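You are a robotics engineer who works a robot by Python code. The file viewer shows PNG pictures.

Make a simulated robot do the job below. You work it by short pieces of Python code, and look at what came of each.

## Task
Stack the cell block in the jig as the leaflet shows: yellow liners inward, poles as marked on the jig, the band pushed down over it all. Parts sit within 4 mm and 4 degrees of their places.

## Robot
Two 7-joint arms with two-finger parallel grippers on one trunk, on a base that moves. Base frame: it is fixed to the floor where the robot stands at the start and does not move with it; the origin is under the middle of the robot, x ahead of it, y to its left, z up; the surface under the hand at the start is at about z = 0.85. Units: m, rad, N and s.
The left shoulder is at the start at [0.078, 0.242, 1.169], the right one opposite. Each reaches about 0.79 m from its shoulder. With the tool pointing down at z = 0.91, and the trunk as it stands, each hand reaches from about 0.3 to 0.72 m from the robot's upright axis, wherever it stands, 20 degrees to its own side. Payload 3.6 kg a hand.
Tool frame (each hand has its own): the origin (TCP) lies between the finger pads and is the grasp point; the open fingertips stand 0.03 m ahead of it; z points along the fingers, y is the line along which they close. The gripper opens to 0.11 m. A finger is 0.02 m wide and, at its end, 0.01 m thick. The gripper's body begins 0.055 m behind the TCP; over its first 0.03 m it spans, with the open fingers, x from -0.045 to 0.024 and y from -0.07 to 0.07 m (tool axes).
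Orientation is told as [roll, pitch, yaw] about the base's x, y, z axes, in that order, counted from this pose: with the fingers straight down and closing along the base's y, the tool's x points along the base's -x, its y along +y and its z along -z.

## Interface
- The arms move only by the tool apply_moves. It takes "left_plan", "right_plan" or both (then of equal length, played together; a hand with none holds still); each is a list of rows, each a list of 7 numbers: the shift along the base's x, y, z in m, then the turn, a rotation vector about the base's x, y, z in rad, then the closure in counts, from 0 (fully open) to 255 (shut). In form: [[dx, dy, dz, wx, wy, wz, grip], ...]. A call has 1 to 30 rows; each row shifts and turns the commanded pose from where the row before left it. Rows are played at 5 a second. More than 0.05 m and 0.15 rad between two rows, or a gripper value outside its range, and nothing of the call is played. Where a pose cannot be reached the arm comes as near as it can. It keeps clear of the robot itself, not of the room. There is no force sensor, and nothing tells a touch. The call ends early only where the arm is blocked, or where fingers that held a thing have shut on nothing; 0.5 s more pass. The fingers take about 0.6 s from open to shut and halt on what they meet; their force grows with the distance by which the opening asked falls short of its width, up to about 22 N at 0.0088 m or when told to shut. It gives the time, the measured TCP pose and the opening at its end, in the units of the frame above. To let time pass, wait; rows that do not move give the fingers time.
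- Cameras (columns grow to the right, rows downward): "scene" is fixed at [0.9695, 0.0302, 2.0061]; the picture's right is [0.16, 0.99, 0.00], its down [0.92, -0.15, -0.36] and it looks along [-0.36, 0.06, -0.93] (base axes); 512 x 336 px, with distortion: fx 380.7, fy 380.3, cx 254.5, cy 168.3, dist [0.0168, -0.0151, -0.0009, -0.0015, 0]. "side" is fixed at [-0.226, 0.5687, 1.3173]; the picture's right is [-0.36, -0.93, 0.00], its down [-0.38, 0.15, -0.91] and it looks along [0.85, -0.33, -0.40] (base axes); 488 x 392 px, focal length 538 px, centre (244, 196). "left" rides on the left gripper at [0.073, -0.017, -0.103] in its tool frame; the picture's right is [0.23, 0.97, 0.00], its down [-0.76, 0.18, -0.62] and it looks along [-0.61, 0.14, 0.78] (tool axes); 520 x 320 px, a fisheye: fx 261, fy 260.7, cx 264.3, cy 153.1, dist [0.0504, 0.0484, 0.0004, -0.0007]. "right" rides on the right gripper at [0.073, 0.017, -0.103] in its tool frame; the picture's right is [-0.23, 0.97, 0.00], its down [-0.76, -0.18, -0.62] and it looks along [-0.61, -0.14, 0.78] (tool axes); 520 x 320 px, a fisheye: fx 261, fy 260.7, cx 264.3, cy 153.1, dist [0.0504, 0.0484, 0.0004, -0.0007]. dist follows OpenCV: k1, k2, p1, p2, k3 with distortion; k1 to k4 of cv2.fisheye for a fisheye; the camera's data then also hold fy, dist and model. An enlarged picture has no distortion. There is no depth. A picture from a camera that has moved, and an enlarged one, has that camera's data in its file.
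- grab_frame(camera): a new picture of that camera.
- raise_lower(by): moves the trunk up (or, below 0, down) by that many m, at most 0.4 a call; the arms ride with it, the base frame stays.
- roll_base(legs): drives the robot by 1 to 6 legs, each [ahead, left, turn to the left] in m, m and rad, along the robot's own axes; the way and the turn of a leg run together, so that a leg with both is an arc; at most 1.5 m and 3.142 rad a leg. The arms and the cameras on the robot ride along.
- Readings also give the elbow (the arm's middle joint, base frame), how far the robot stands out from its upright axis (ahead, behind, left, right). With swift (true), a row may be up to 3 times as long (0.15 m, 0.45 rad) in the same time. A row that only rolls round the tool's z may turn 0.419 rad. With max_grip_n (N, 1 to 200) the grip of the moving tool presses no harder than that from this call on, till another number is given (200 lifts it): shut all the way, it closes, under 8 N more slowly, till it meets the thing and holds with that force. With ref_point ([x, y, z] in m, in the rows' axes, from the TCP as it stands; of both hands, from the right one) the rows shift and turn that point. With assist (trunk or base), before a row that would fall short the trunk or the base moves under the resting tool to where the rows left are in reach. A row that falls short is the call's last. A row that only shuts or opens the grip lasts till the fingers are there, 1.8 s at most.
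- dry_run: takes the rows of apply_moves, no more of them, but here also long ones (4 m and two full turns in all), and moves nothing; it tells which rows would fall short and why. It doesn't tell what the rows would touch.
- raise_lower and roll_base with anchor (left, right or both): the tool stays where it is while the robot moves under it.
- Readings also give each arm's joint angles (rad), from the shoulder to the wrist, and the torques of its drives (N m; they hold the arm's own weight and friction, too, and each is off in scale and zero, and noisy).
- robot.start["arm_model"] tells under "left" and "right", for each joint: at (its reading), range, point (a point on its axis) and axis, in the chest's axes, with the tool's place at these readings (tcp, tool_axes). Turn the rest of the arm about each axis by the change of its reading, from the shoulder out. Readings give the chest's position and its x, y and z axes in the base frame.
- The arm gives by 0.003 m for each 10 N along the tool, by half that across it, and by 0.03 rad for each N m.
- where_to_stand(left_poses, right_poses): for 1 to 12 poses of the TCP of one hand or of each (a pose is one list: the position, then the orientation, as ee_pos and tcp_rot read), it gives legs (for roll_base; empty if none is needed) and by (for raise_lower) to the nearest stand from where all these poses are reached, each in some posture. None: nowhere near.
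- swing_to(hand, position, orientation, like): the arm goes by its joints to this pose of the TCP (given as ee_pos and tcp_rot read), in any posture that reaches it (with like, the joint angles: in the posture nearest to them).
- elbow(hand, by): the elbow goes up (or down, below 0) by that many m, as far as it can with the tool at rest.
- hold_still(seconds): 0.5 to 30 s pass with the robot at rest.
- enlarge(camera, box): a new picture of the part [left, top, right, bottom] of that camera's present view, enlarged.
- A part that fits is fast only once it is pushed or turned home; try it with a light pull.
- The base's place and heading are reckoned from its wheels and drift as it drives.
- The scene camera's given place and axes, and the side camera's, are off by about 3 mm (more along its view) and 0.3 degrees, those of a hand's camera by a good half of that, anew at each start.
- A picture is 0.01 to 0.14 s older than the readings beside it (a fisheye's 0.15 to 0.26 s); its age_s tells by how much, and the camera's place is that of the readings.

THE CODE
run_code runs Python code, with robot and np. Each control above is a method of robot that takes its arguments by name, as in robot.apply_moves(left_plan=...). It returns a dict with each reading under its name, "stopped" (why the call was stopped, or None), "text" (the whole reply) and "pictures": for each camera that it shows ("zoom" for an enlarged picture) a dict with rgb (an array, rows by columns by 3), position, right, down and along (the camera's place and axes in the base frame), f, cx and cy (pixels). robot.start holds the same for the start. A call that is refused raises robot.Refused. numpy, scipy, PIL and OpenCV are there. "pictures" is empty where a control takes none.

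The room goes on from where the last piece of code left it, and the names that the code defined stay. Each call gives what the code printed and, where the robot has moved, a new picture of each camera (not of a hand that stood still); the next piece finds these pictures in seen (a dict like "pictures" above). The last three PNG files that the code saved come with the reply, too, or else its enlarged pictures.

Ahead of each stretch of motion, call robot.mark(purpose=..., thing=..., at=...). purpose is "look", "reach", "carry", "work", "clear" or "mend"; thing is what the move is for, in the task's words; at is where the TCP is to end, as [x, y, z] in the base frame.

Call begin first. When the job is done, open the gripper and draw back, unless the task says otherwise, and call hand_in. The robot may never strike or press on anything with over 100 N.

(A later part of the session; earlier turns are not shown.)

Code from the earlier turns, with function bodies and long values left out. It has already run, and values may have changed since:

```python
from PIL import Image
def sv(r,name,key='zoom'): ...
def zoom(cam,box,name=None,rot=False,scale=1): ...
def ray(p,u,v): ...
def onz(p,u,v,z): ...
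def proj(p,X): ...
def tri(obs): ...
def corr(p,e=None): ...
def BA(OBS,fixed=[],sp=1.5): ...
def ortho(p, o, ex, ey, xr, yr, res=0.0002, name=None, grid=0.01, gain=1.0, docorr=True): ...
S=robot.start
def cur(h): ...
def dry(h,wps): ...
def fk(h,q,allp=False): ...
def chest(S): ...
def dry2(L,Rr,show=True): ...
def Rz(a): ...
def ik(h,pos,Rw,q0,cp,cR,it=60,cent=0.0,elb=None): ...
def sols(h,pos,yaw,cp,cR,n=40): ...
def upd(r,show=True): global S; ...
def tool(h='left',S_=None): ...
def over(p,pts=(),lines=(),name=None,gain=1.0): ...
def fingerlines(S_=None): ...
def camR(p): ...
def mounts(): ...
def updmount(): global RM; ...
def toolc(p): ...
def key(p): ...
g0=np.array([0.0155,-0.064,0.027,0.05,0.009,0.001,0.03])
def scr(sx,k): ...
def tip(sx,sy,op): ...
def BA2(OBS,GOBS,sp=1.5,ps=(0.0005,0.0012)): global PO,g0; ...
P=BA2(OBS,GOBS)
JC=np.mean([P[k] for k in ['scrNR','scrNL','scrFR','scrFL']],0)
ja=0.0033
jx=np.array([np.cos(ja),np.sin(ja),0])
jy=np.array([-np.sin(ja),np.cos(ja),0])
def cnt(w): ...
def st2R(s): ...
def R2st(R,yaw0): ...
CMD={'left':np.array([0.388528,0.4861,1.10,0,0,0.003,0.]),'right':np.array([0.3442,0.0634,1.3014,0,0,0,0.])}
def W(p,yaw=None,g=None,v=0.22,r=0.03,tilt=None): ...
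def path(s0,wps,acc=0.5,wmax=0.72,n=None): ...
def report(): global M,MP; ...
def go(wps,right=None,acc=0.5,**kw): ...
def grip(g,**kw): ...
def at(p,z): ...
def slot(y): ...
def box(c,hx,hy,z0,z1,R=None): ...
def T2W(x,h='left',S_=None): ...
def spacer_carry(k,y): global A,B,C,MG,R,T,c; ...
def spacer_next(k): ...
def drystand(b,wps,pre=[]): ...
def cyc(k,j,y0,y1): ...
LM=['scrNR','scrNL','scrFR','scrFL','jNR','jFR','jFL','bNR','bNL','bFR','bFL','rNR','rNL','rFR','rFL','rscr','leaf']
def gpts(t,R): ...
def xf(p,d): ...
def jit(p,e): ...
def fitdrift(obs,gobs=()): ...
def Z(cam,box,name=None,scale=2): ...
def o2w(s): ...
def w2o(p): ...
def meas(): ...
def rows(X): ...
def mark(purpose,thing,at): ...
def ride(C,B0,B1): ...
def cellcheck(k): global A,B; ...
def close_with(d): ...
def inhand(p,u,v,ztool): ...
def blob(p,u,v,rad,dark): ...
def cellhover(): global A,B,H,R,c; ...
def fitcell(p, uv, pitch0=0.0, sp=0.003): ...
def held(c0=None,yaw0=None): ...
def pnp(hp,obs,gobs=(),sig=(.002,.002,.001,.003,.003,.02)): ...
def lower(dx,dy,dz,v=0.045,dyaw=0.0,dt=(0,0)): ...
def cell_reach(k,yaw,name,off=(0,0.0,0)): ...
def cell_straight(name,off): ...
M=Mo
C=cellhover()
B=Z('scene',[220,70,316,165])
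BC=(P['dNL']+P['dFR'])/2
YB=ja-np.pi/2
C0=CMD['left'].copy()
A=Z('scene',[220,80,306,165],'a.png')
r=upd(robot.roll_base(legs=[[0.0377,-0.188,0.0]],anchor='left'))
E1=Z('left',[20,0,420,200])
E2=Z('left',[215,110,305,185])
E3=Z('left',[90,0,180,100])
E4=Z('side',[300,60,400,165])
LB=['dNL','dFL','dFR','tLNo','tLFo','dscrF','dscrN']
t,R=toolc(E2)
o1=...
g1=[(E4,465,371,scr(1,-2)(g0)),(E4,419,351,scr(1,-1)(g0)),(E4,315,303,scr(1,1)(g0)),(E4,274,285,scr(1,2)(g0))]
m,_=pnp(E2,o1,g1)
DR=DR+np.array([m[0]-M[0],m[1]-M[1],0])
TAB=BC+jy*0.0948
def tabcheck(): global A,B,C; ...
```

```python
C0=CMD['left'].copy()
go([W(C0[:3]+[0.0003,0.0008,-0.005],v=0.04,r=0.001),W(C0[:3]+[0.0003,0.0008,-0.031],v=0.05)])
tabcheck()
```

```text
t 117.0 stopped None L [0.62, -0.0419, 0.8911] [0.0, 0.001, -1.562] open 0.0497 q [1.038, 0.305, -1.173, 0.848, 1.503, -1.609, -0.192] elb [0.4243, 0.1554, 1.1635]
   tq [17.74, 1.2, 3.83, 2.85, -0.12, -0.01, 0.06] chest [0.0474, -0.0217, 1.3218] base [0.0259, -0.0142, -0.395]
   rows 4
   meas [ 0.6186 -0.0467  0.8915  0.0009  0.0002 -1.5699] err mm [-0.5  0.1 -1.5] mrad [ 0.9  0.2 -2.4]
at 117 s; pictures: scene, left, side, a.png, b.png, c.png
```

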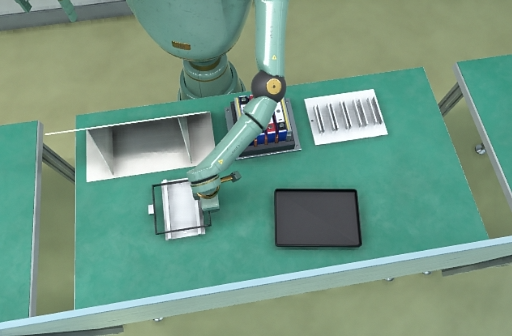

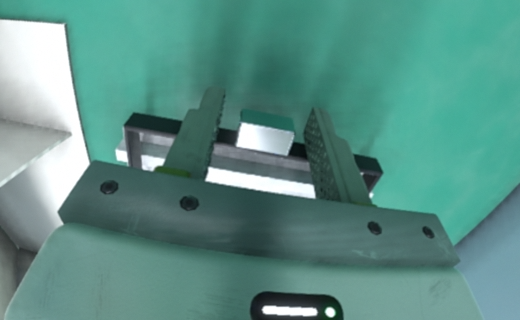

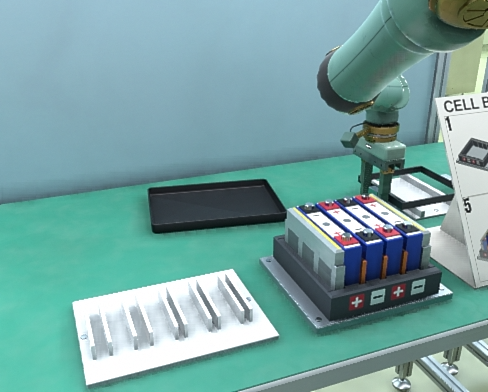

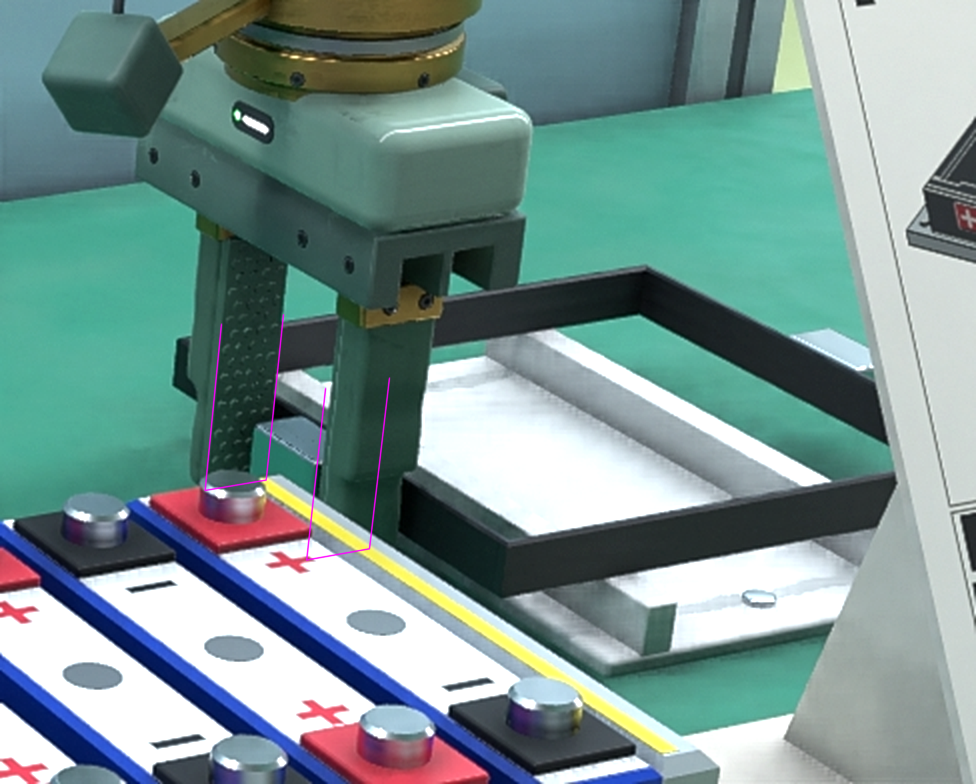

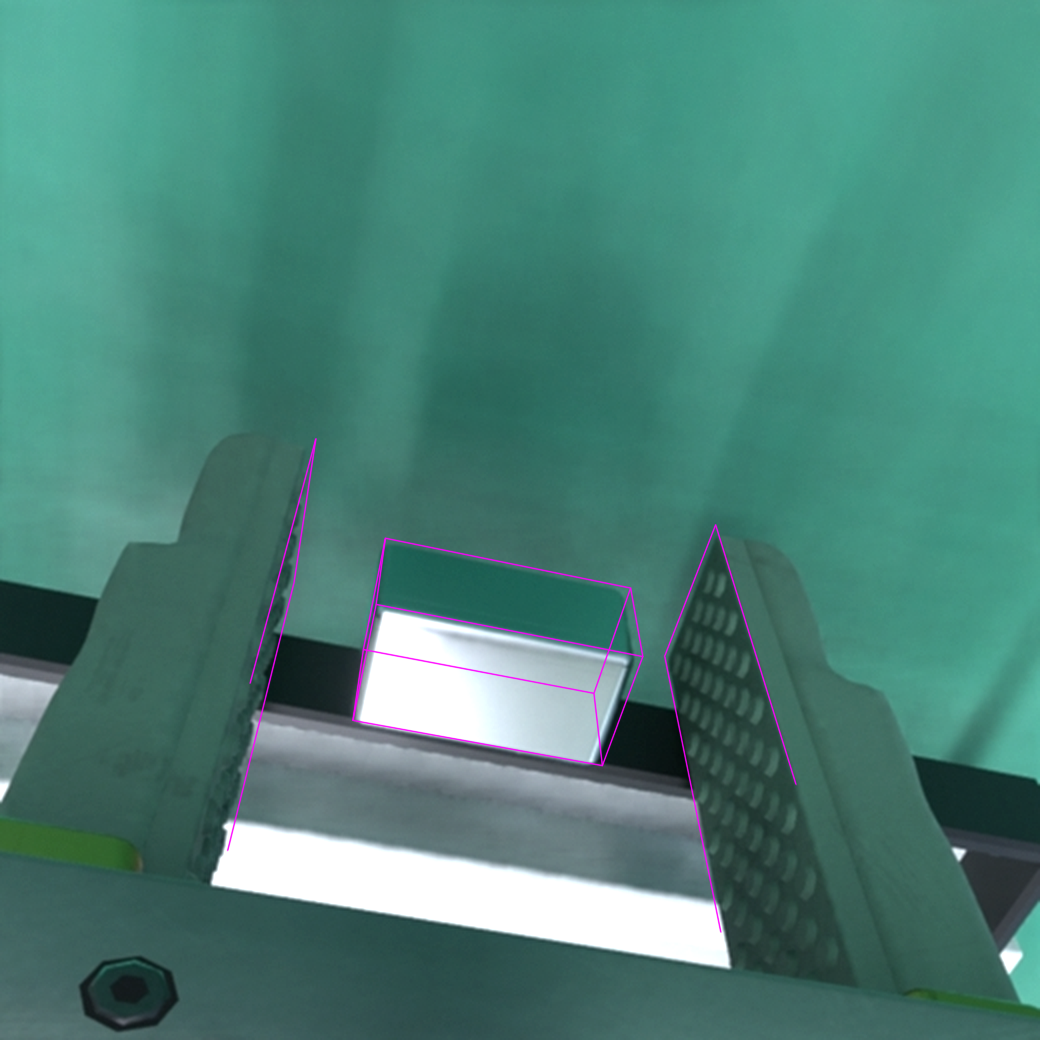

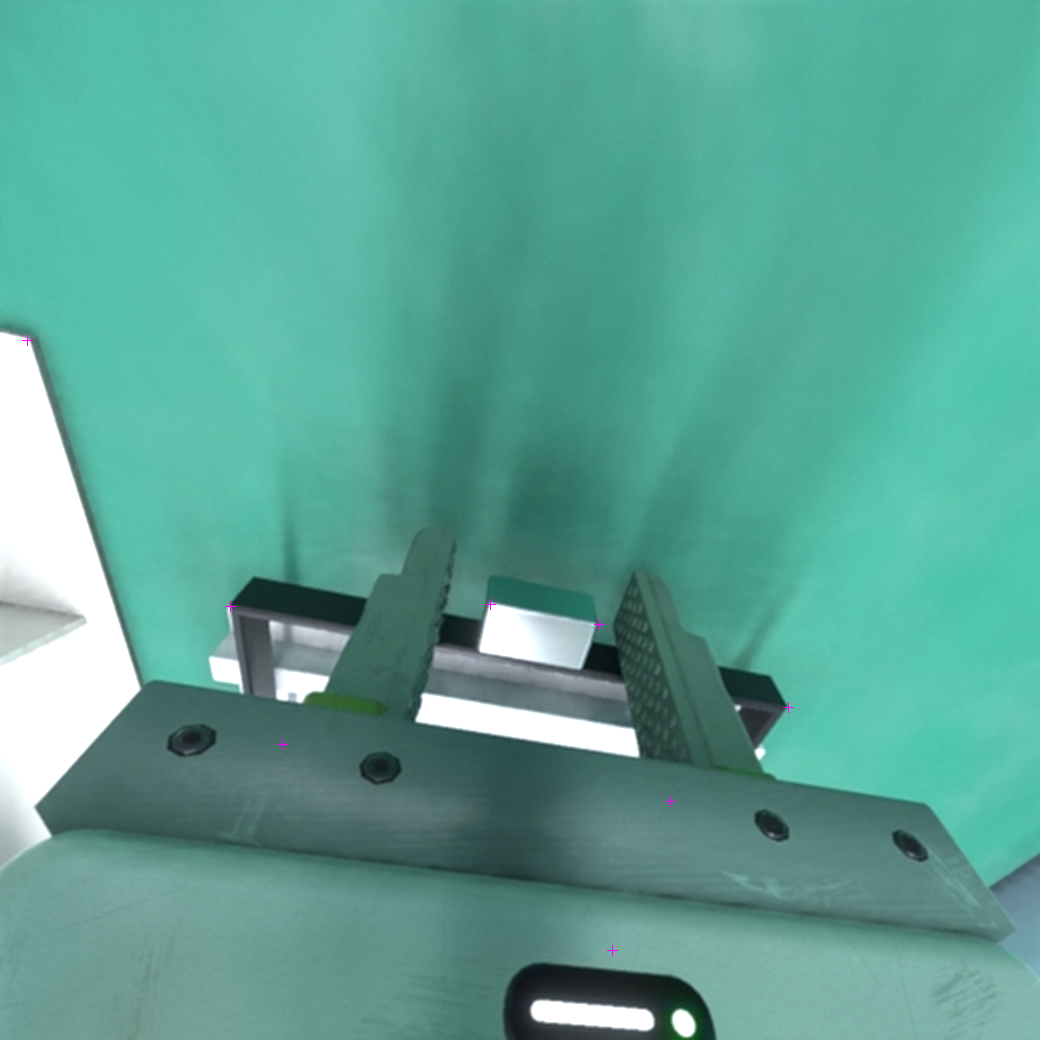

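```python
grip(255);MG=M.copy()
HB0=Z('left',[100,60,400,200])
JT=slot(0.0)-0.0004*jx+(MG[:3]-BC)*[1,1,0]
mark('carry','band',at(JT,0.9585))
C0=CMD['left'].copy()
go([W(C0[:3]+[0,0,0.03],v=0.06)])
def heldband():
    D=(st2R(M)*st2R(MG).inv()).as_matrix();return M[:3]+D@(at(BC,0.8695)-MG[:3]),D@Rz(ja)
c,R=heldband();L=box(c,.078,.083,0,.015,R)
A=Z('side',[345,130,455,235]);over(A,[],L[1:2],'a.png',1.2)
B=Z('scene',[135,155,245,245]);over(B,[],L[1:2],'b.png',1.2)
HB1=Z('left',[100,60,400,200])
Image.fromarray(np.vstack([HB0['rgb'][350:850],HB1['rgb'][350:850]])).save('c.png')
```

```text
t 118.0 stopped None L [0.6208, -0.0426, 0.8933] [0.0, 0.001, -1.564] open 0.0296 q [1.042, 0.302, -1.173, 0.841, 1.503, -1.609, -0.197] elb [0.4251, 0.1555, 1.1618]
   tq [17.36, 0.54, 3.91, 2.6, 0.0, 0.1, 0.08] chest [0.0473, -0.0216, 1.3218] base [0.0259, -0.0142, -0.395]
   meas [ 0.6188 -0.0465  0.8923  0.0013  0.001  -1.5707] err mm [-0.3  0.3 -0.7] mrad [ 1.3  1.  -3.2]
t 119.3 stopped None L [0.6208, -0.0429, 0.9218] [-0.001, 0.006, -1.56] open 0.0296 q [1.068, 0.347, -1.164, 0.953, 1.557, -1.716, -0.101] elb [0.4312, 0.1658, 1.1693]
   tq [19.0, 0.54, 5.28, 2.89, 0.11, -0.02, -0.06] chest [0.0475, -0.0215, 1.3218] base [0.0259, -0.0142, -0.395]
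   rows 4
   meas [ 0.6193 -0.0472  0.9215  0.0067  0.0007 -1.5685] err mm [ 0.2 -0.4 -1.5] mrad [ 6.7  0.7 -1. ]
at 119 s; pictures: scene, left, side, a.png, b.png, c.png
```

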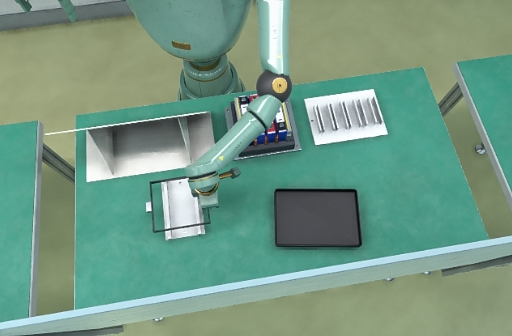

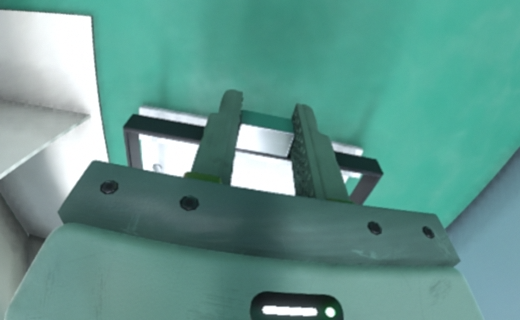

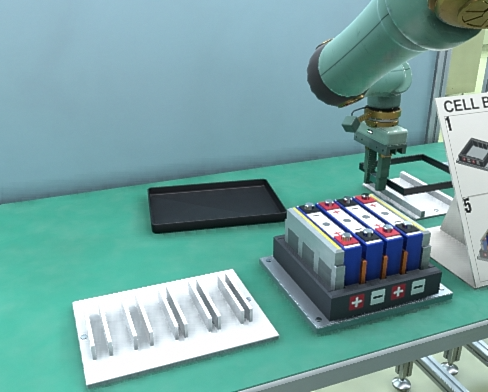

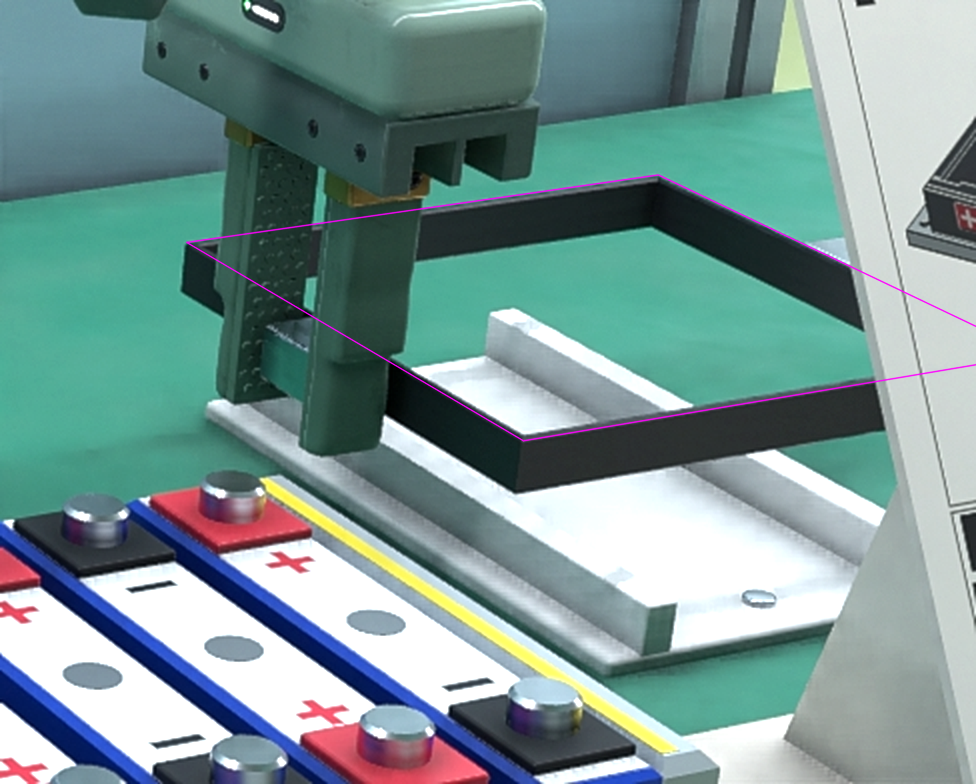

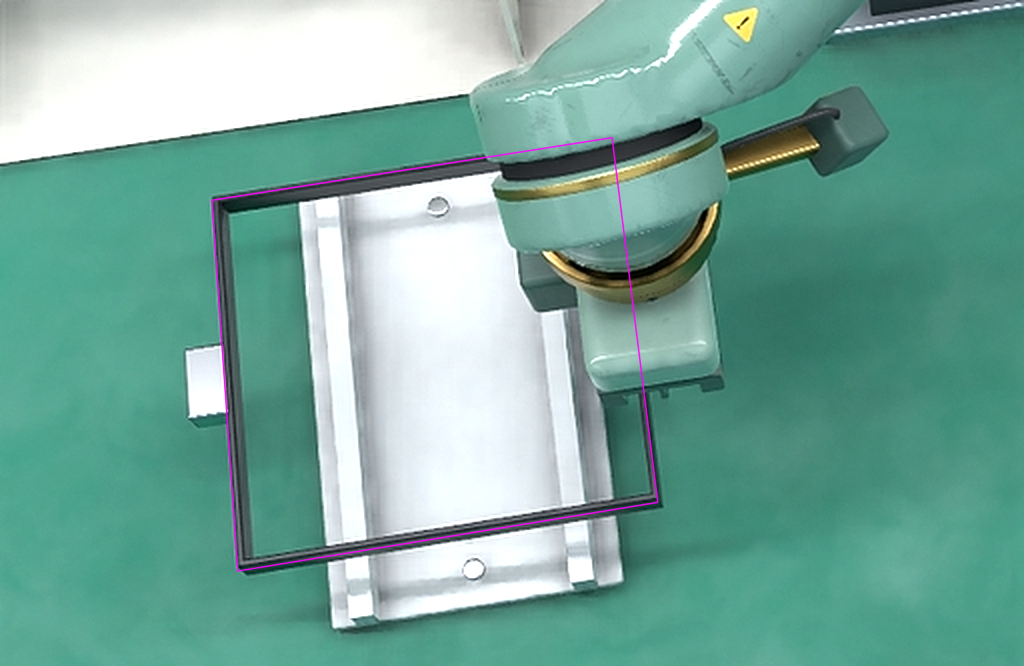

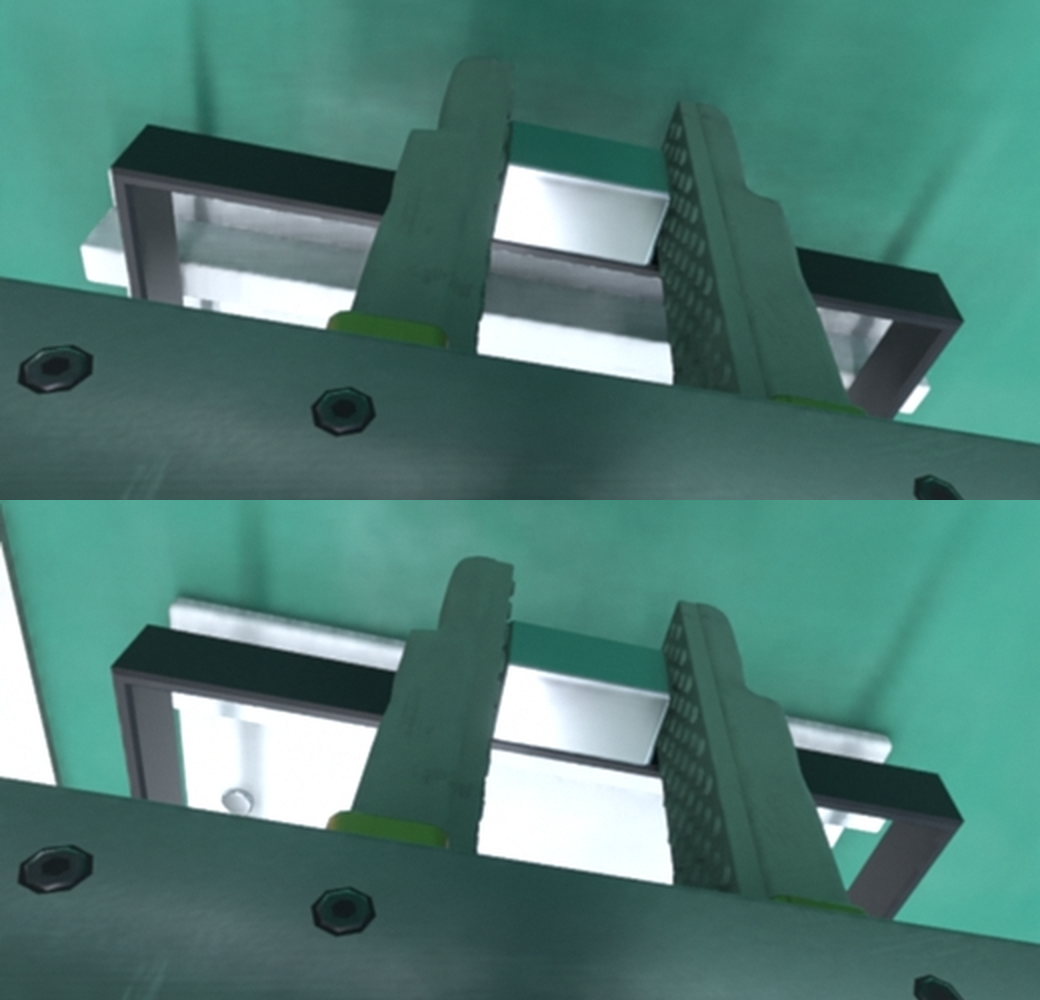

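```python
C0=CMD['left'].copy();print(JT)
go([W([0.617,-0.02,0.98],v=0.15,r=0.03),W([0.585,0.215,1.02],r=0.07),W(at(JT,1.02),YB+0.001,r=0.02,tilt=[-0.004,0]),W(at(JT,0.991),v=0.08)])
def bandlook():
    global A,B,C,c,R
    c,R=heldband();L=box(c,.078,.083,0,.015,R);print('band',c,'rel',(c-JC)@jx,(c-JC)@jy,R2st(R,0))
    A=Z('side',[260,165,450,300]);over(A,[],L[1:2],'a.png',1.2)
    B=Z('scene',[218,75,314,160]);over(B,[],L[1:2],'b.png',1.2)
    C=Z('left',[80,0,440,200]);over(C,[P[n] for n in LM],L[1:2],'c.png',1.2)
bandlook()
```

```text
[0.3873 0.2425 0.8605]
t 122.8 stopped None L [0.3861, 0.2451, 0.991] [-0.002, -0.001, -1.562] open 0.0296 q [0.581, 1.642, -1.173, 2.402, 1.468, -1.299, 0.082] elb [0.2871, 0.4785, 1.3249]
   tq [5.21, 10.02, 4.91, 2.31, 0.07, 0.21, -0.07] chest [0.0472, -0.0213, 1.3218] base [0.0259, -0.0142, -0.395]
   rows 15
   meas [ 0.387   0.2432  0.9903 -0.0011  0.0006 -1.5706] err mm [-0.3  0.7 -0.7] mrad [ 2.9  0.6 -4.1]
band [0.3874 0.1473 0.9677] rel -0.0007058958271794095 0.0006076601194927923 [np.float64(-0.002428994594156585), np.float64(-0.0003921495128913175), np.float64(0.00331585259499309)]
at 123 s; pictures: scene, left, side, a.png, b.png, c.png
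```

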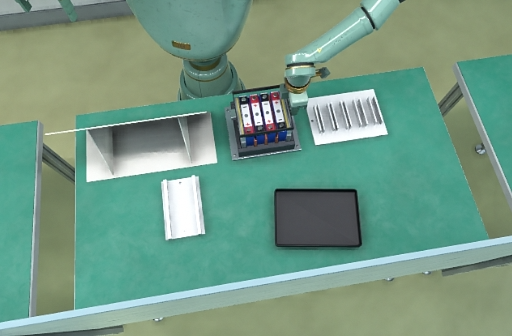

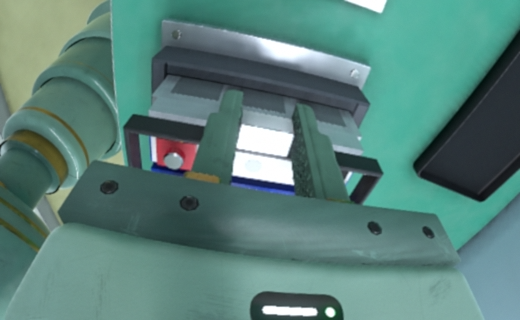

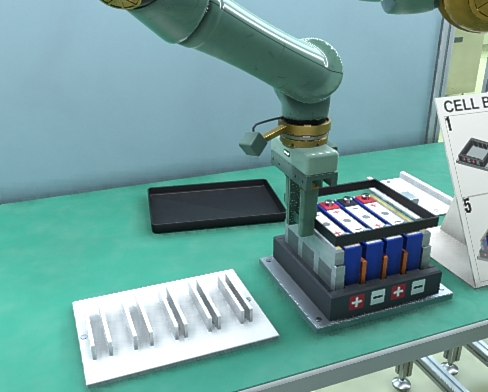

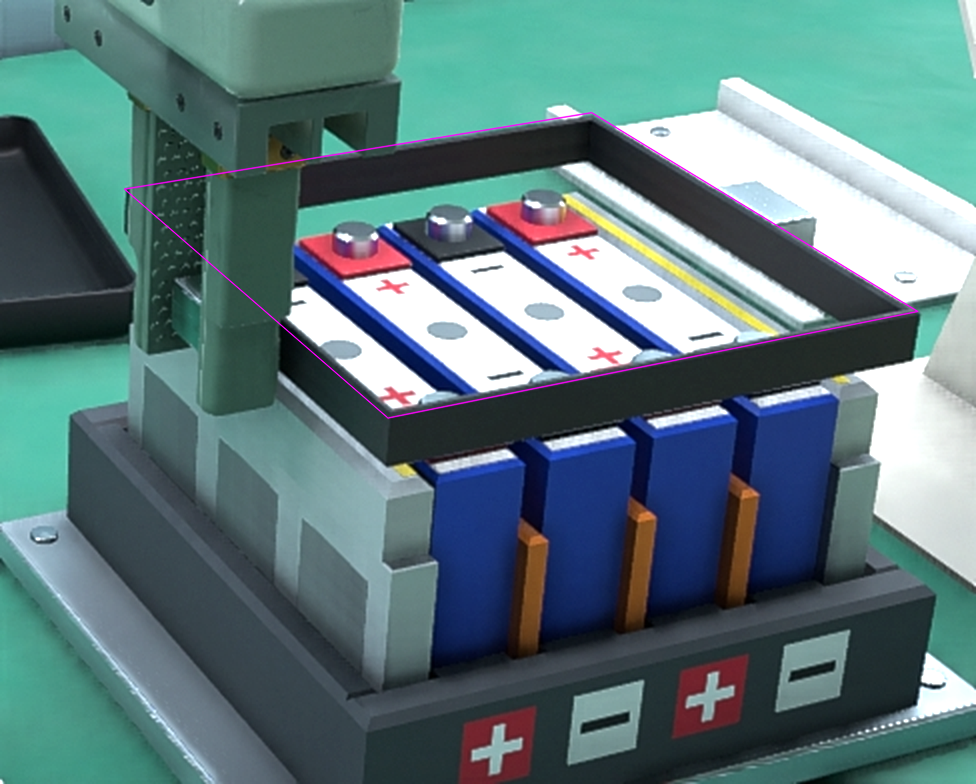

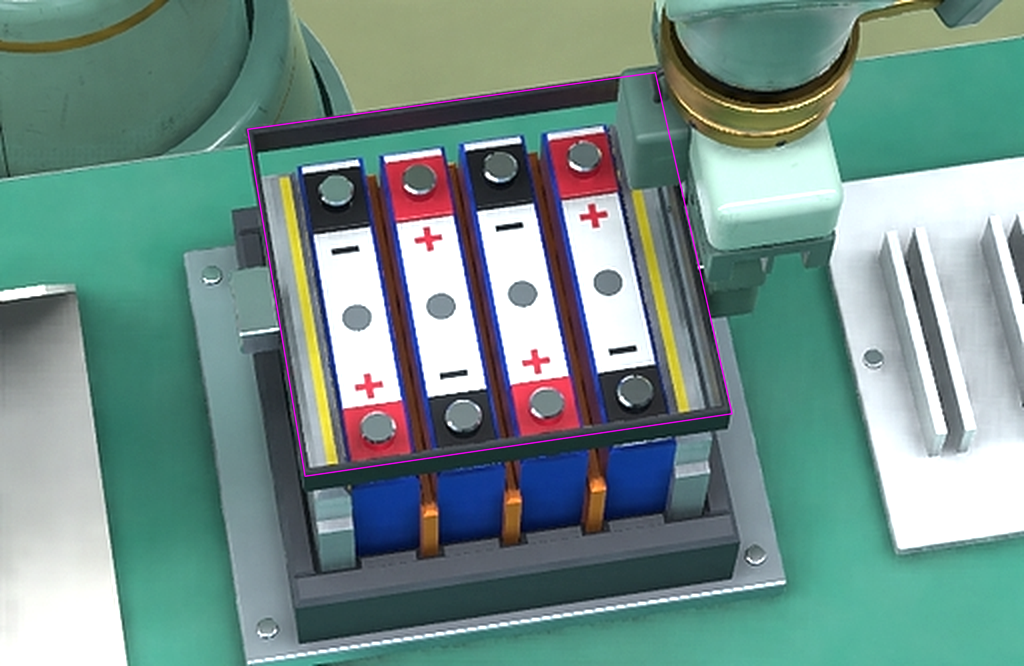

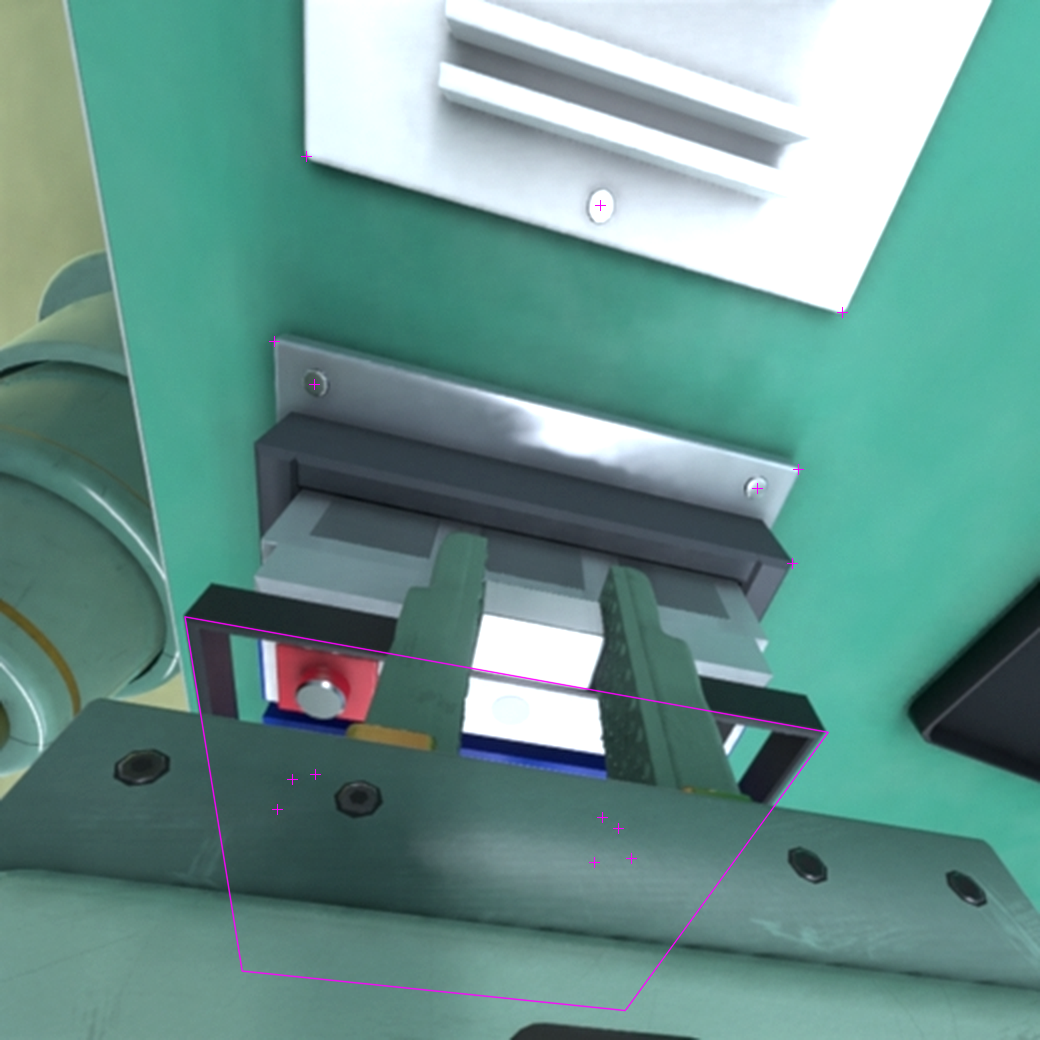

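```python
mark('work','band',at(JT,0.958))
C0=CMD['left'].copy()
go([W(C0[:3]+[0.0,-0.0006,-0.004],v=0.02,r=0.001,tilt=C0[3:5]+[0.002,0]),W(C0[:3]+[0.0,-0.0006,-0.019],v=0.02)])
bandlook()
```

```text
t 124.0 stopped None L [0.3863, 0.244, 0.971] [0.0, -0.002, -1.559] open 0.0296 q [0.553, 1.6, -1.197, 2.363, 1.403, -1.272, 0.093] elb [0.2959, 0.4759, 1.312]
   tq [4.27, 10.44, 4.66, 3.12, 0.01, 0.17, -0.08] chest [0.0475, -0.0213, 1.3218] base [0.0259, -0.0142, -0.395]
   rows 5
   meas [ 0.3869  0.2422  0.9712 -0.0018  0.0003 -1.5668] err mm [-0.5  0.3 -0.8] mrad [ 0.2  0.3 -0.3]
band [0.3876 0.1463 0.9487] rel -0.0004838684387159643 -0.0003673246165098058 [np.float64(-0.0031000100412522337), np.float64(-0.0007155016107379634), np.float64(0.007124652512469894)]
at 124 s; pictures: scene, left, side, a.png, b.png, c.png
```

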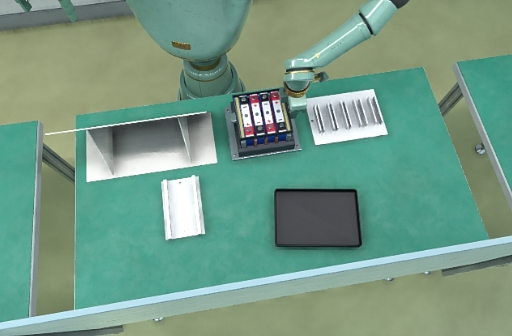

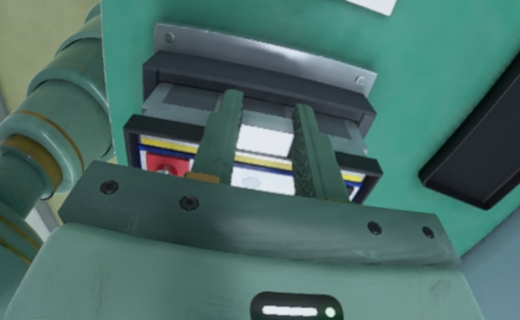

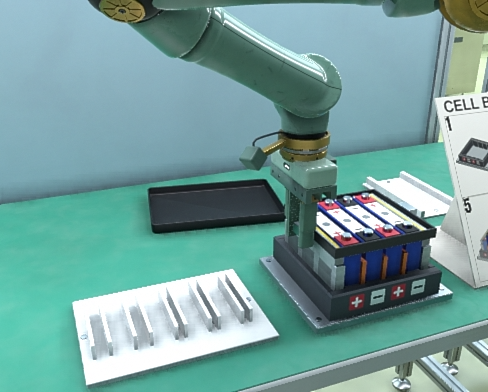

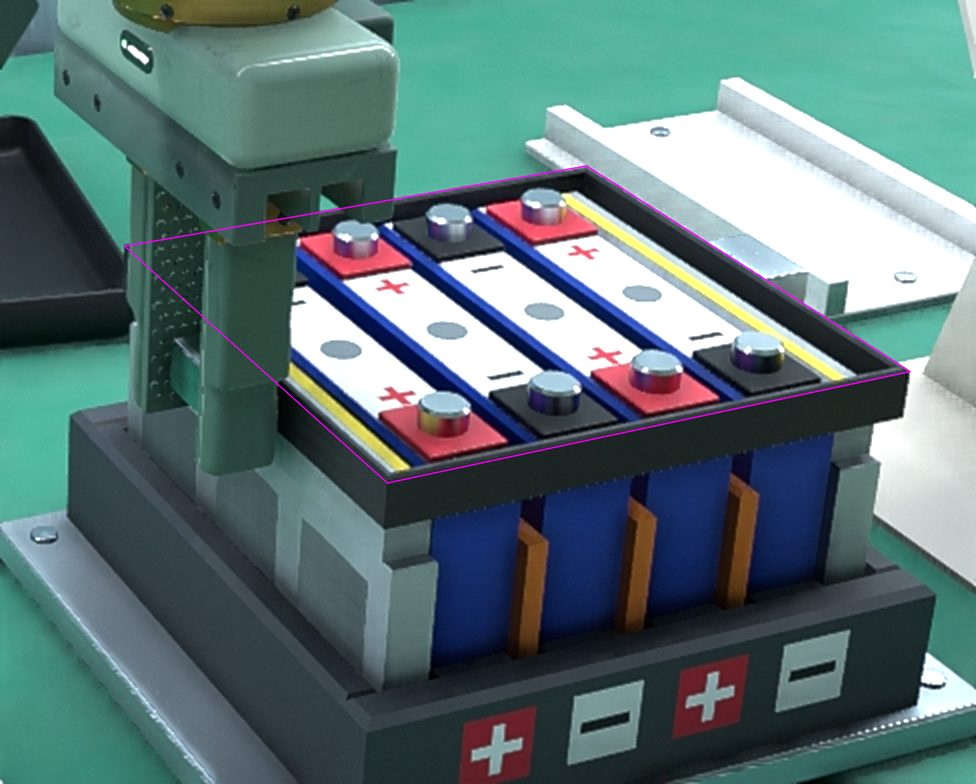

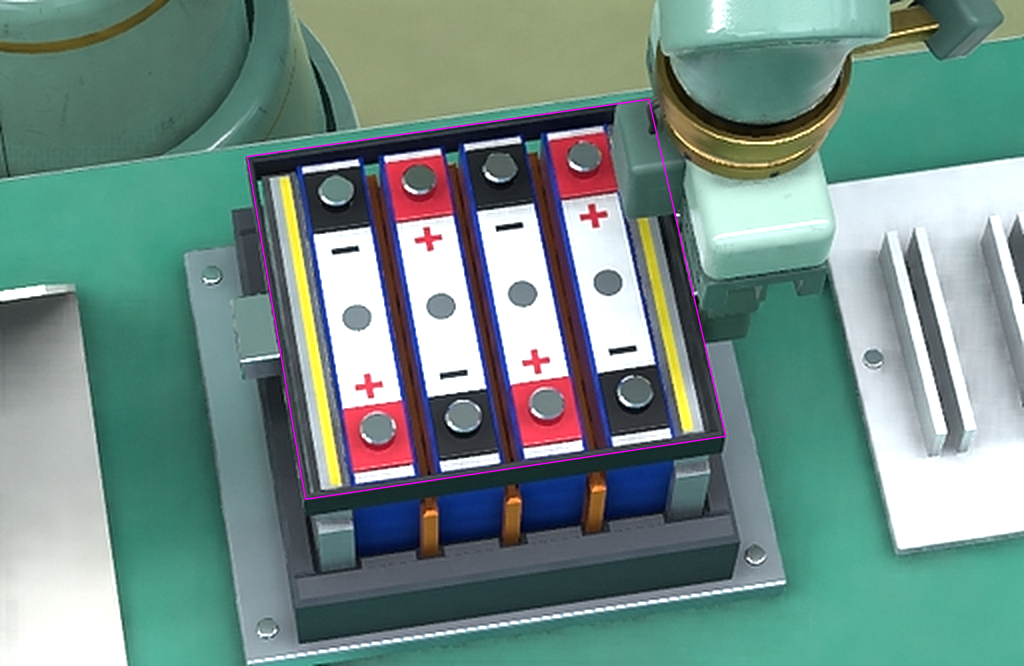

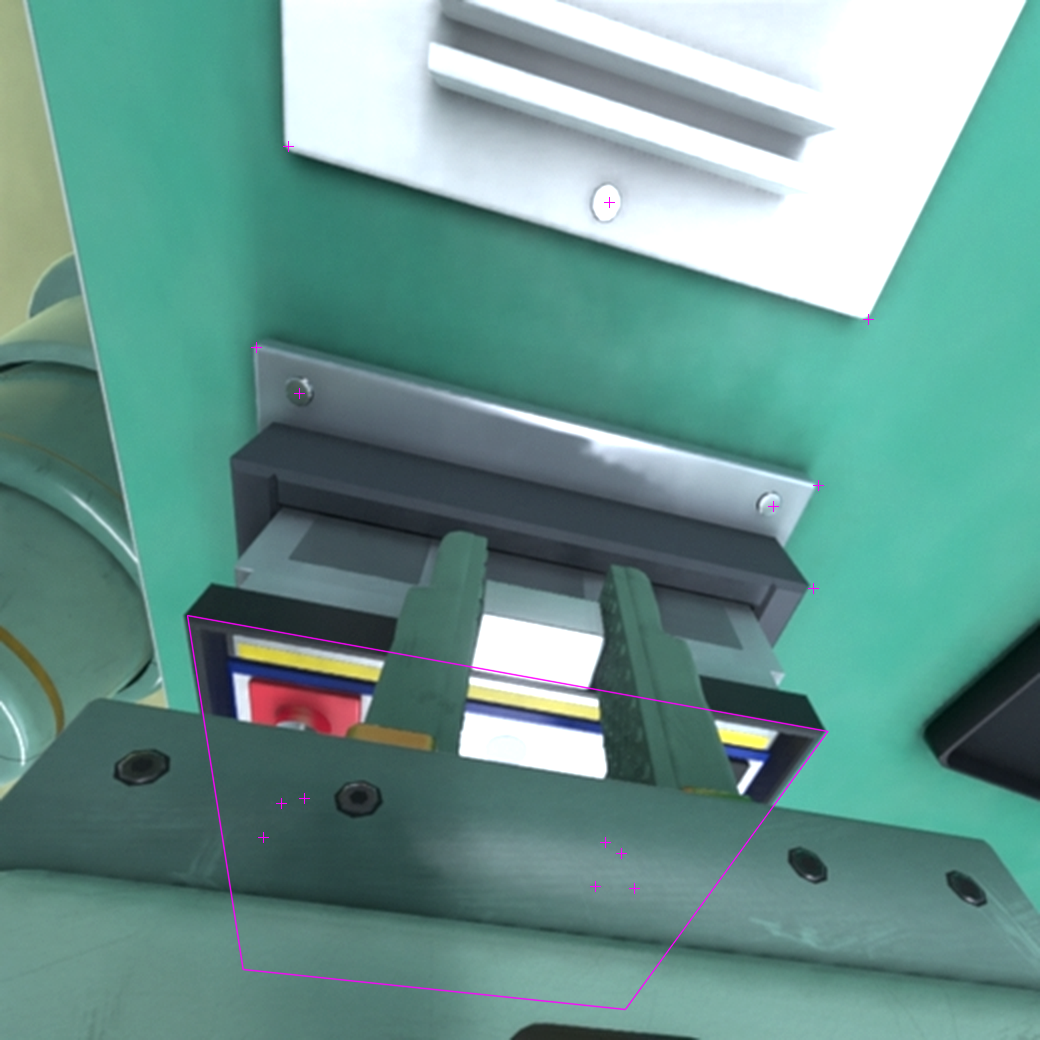

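```python
C0=CMD['left'].copy();TQ0=np.array(S['left_joint torques'])
go([W(C0[:3]+[0.0,0.0,-0.0155],v=0.02,tilt=C0[3:5]+[0.002,0])])
bandlook()
def force(tq0):
    cp,cR=chest(S);tp,TR,pts,axs=fk('left',S['left_joint angles'],True)
    J=np.vstack([cR@np.cross(axs,tp-pts).T,cR@axs.T]);d=np.array(S['left_joint torques'])-tq0
    w=1/np.array([.6,.6,.4,.4,.08,.08,.06])
    F=np.linalg.lstsq(np.vstack([J.T*w[:,None],np.diag([1/30]*3+[1/1.]*3)]),np.concatenate([d*w,np.zeros(6)]),rcond=None)[0];print('wrench by hand',F.round(2));return F
force(TQ0)
```

```text
t 125.3 stopped None L [0.3862, 0.2445, 0.9588] [0.0, -0.004, -1.562] open 0.0296 q [0.534, 1.576, -1.211, 2.334, 1.365, -1.243, 0.082] elb [0.296, 0.4757, 1.3022]
   tq [2.61, 8.97, 2.74, 2.3, 0.2, 0.11, -0.02] chest [0.047, -0.0217, 1.3219] base [0.0259, -0.0142, -0.395]
   rows 5
   meas [ 0.3877  0.2423  0.9589 -0.0049 -0.001  -1.5709] err mm [0.4 0.4 2.4] mrad [-4.9 -1.  -4.4]
band [0.3881 0.1463 0.9367] rel 1.8331176827781024e-07 -0.0003520054968200698 [np.float64(-0.006183297449473366), np.float64(-0.001990360989224868), np.float64(0.0030582899081888436)]
wrench by hand [-0.21 -1.43 -8.74  0.37  0.18  0.06]
at 125 s; pictures: scene, left, side, a.png, b.png, c.png
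```

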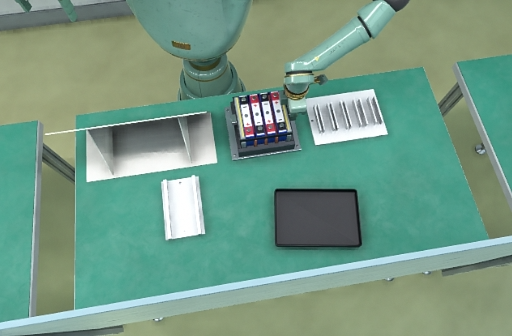

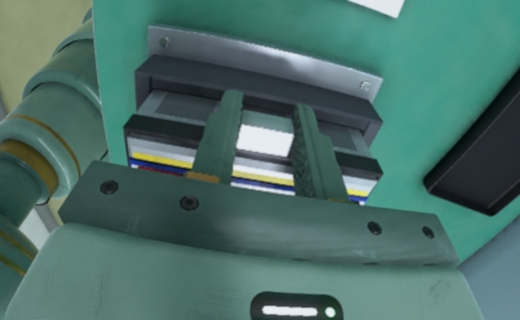

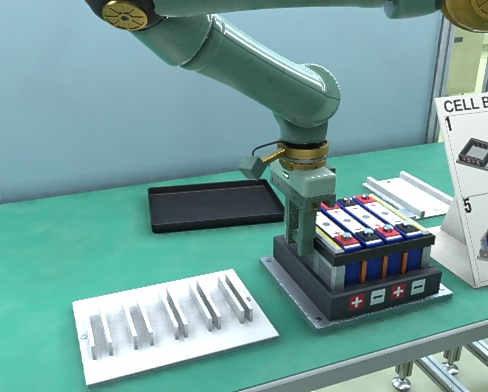

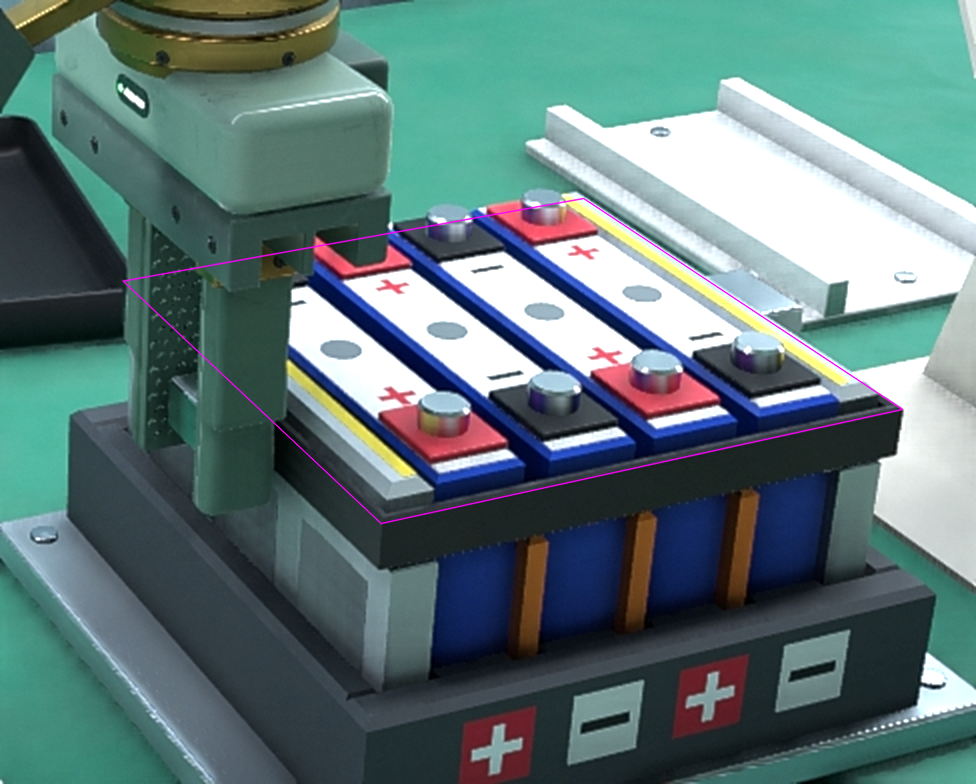

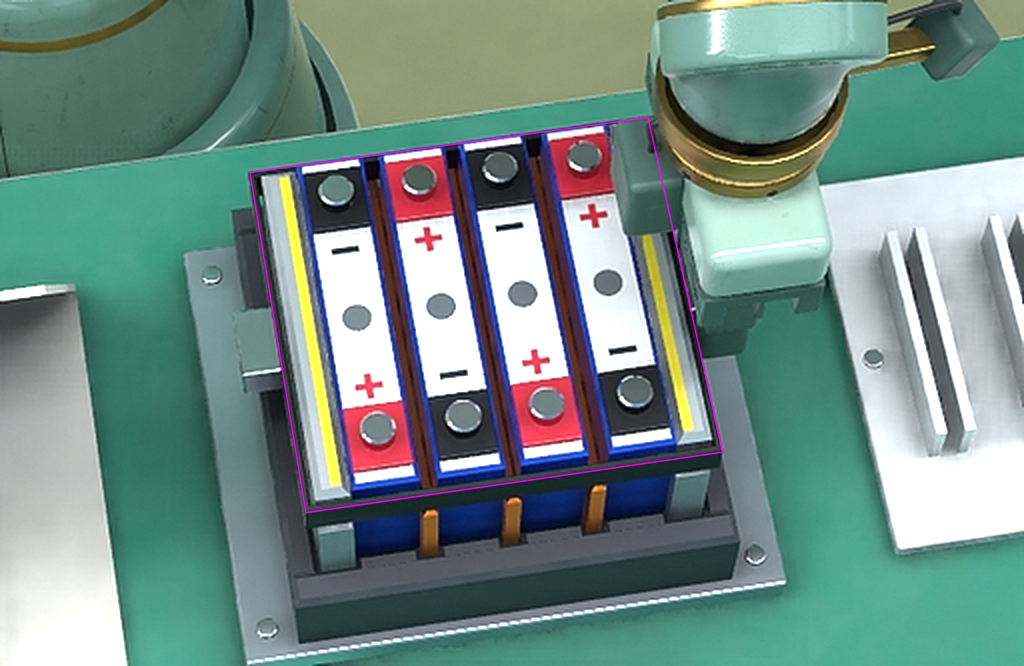

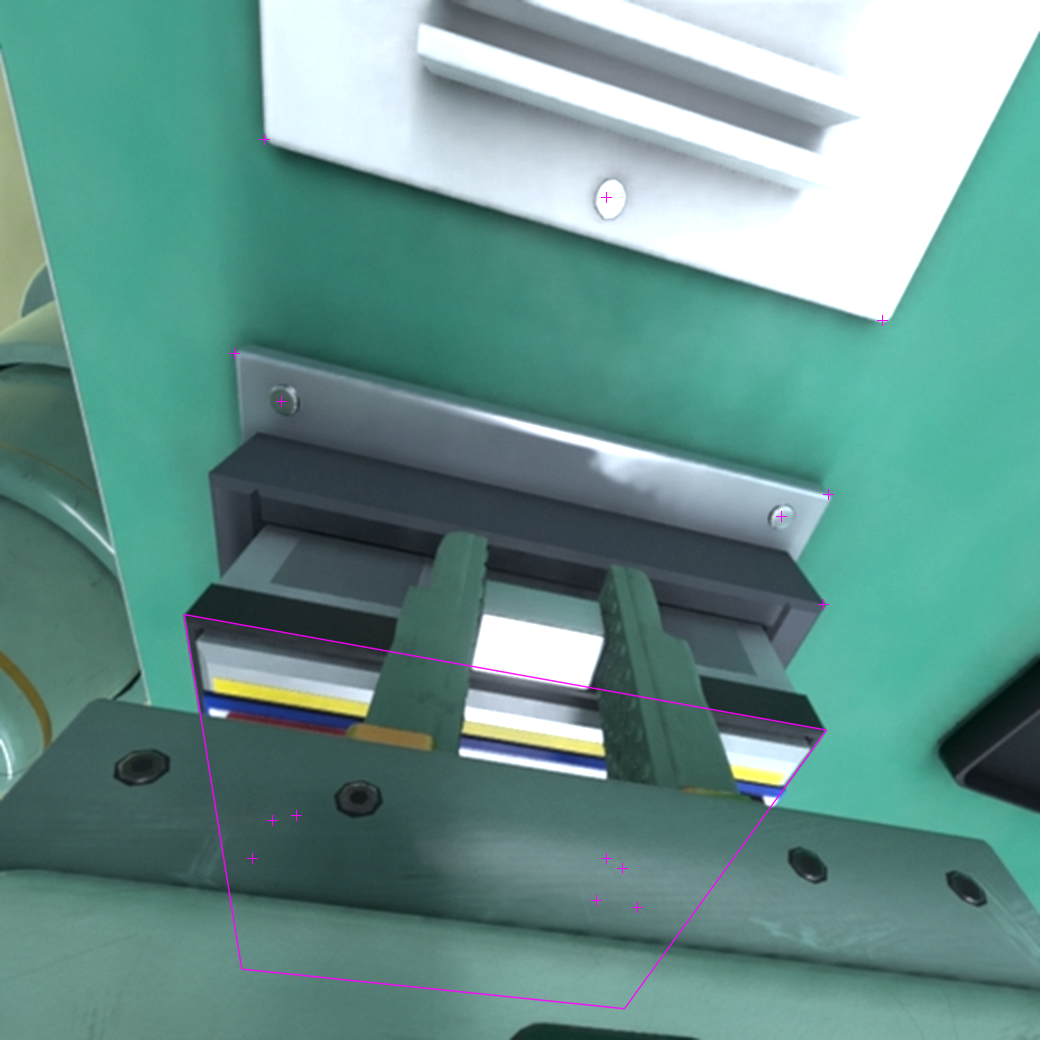

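```python
K1=Z('side',[315,235,385,295]);K2=Z('side',[385,215,450,275]);K3=Z('left',[110,80,200,160])
over(K1,name='a.png',gain=1.3);over(K2,name='b.png',gain=1.3);over(K3,name='c.png',gain=1.4)
```

```text
at 125 s; pictures: a.png, b.png, c.png
```

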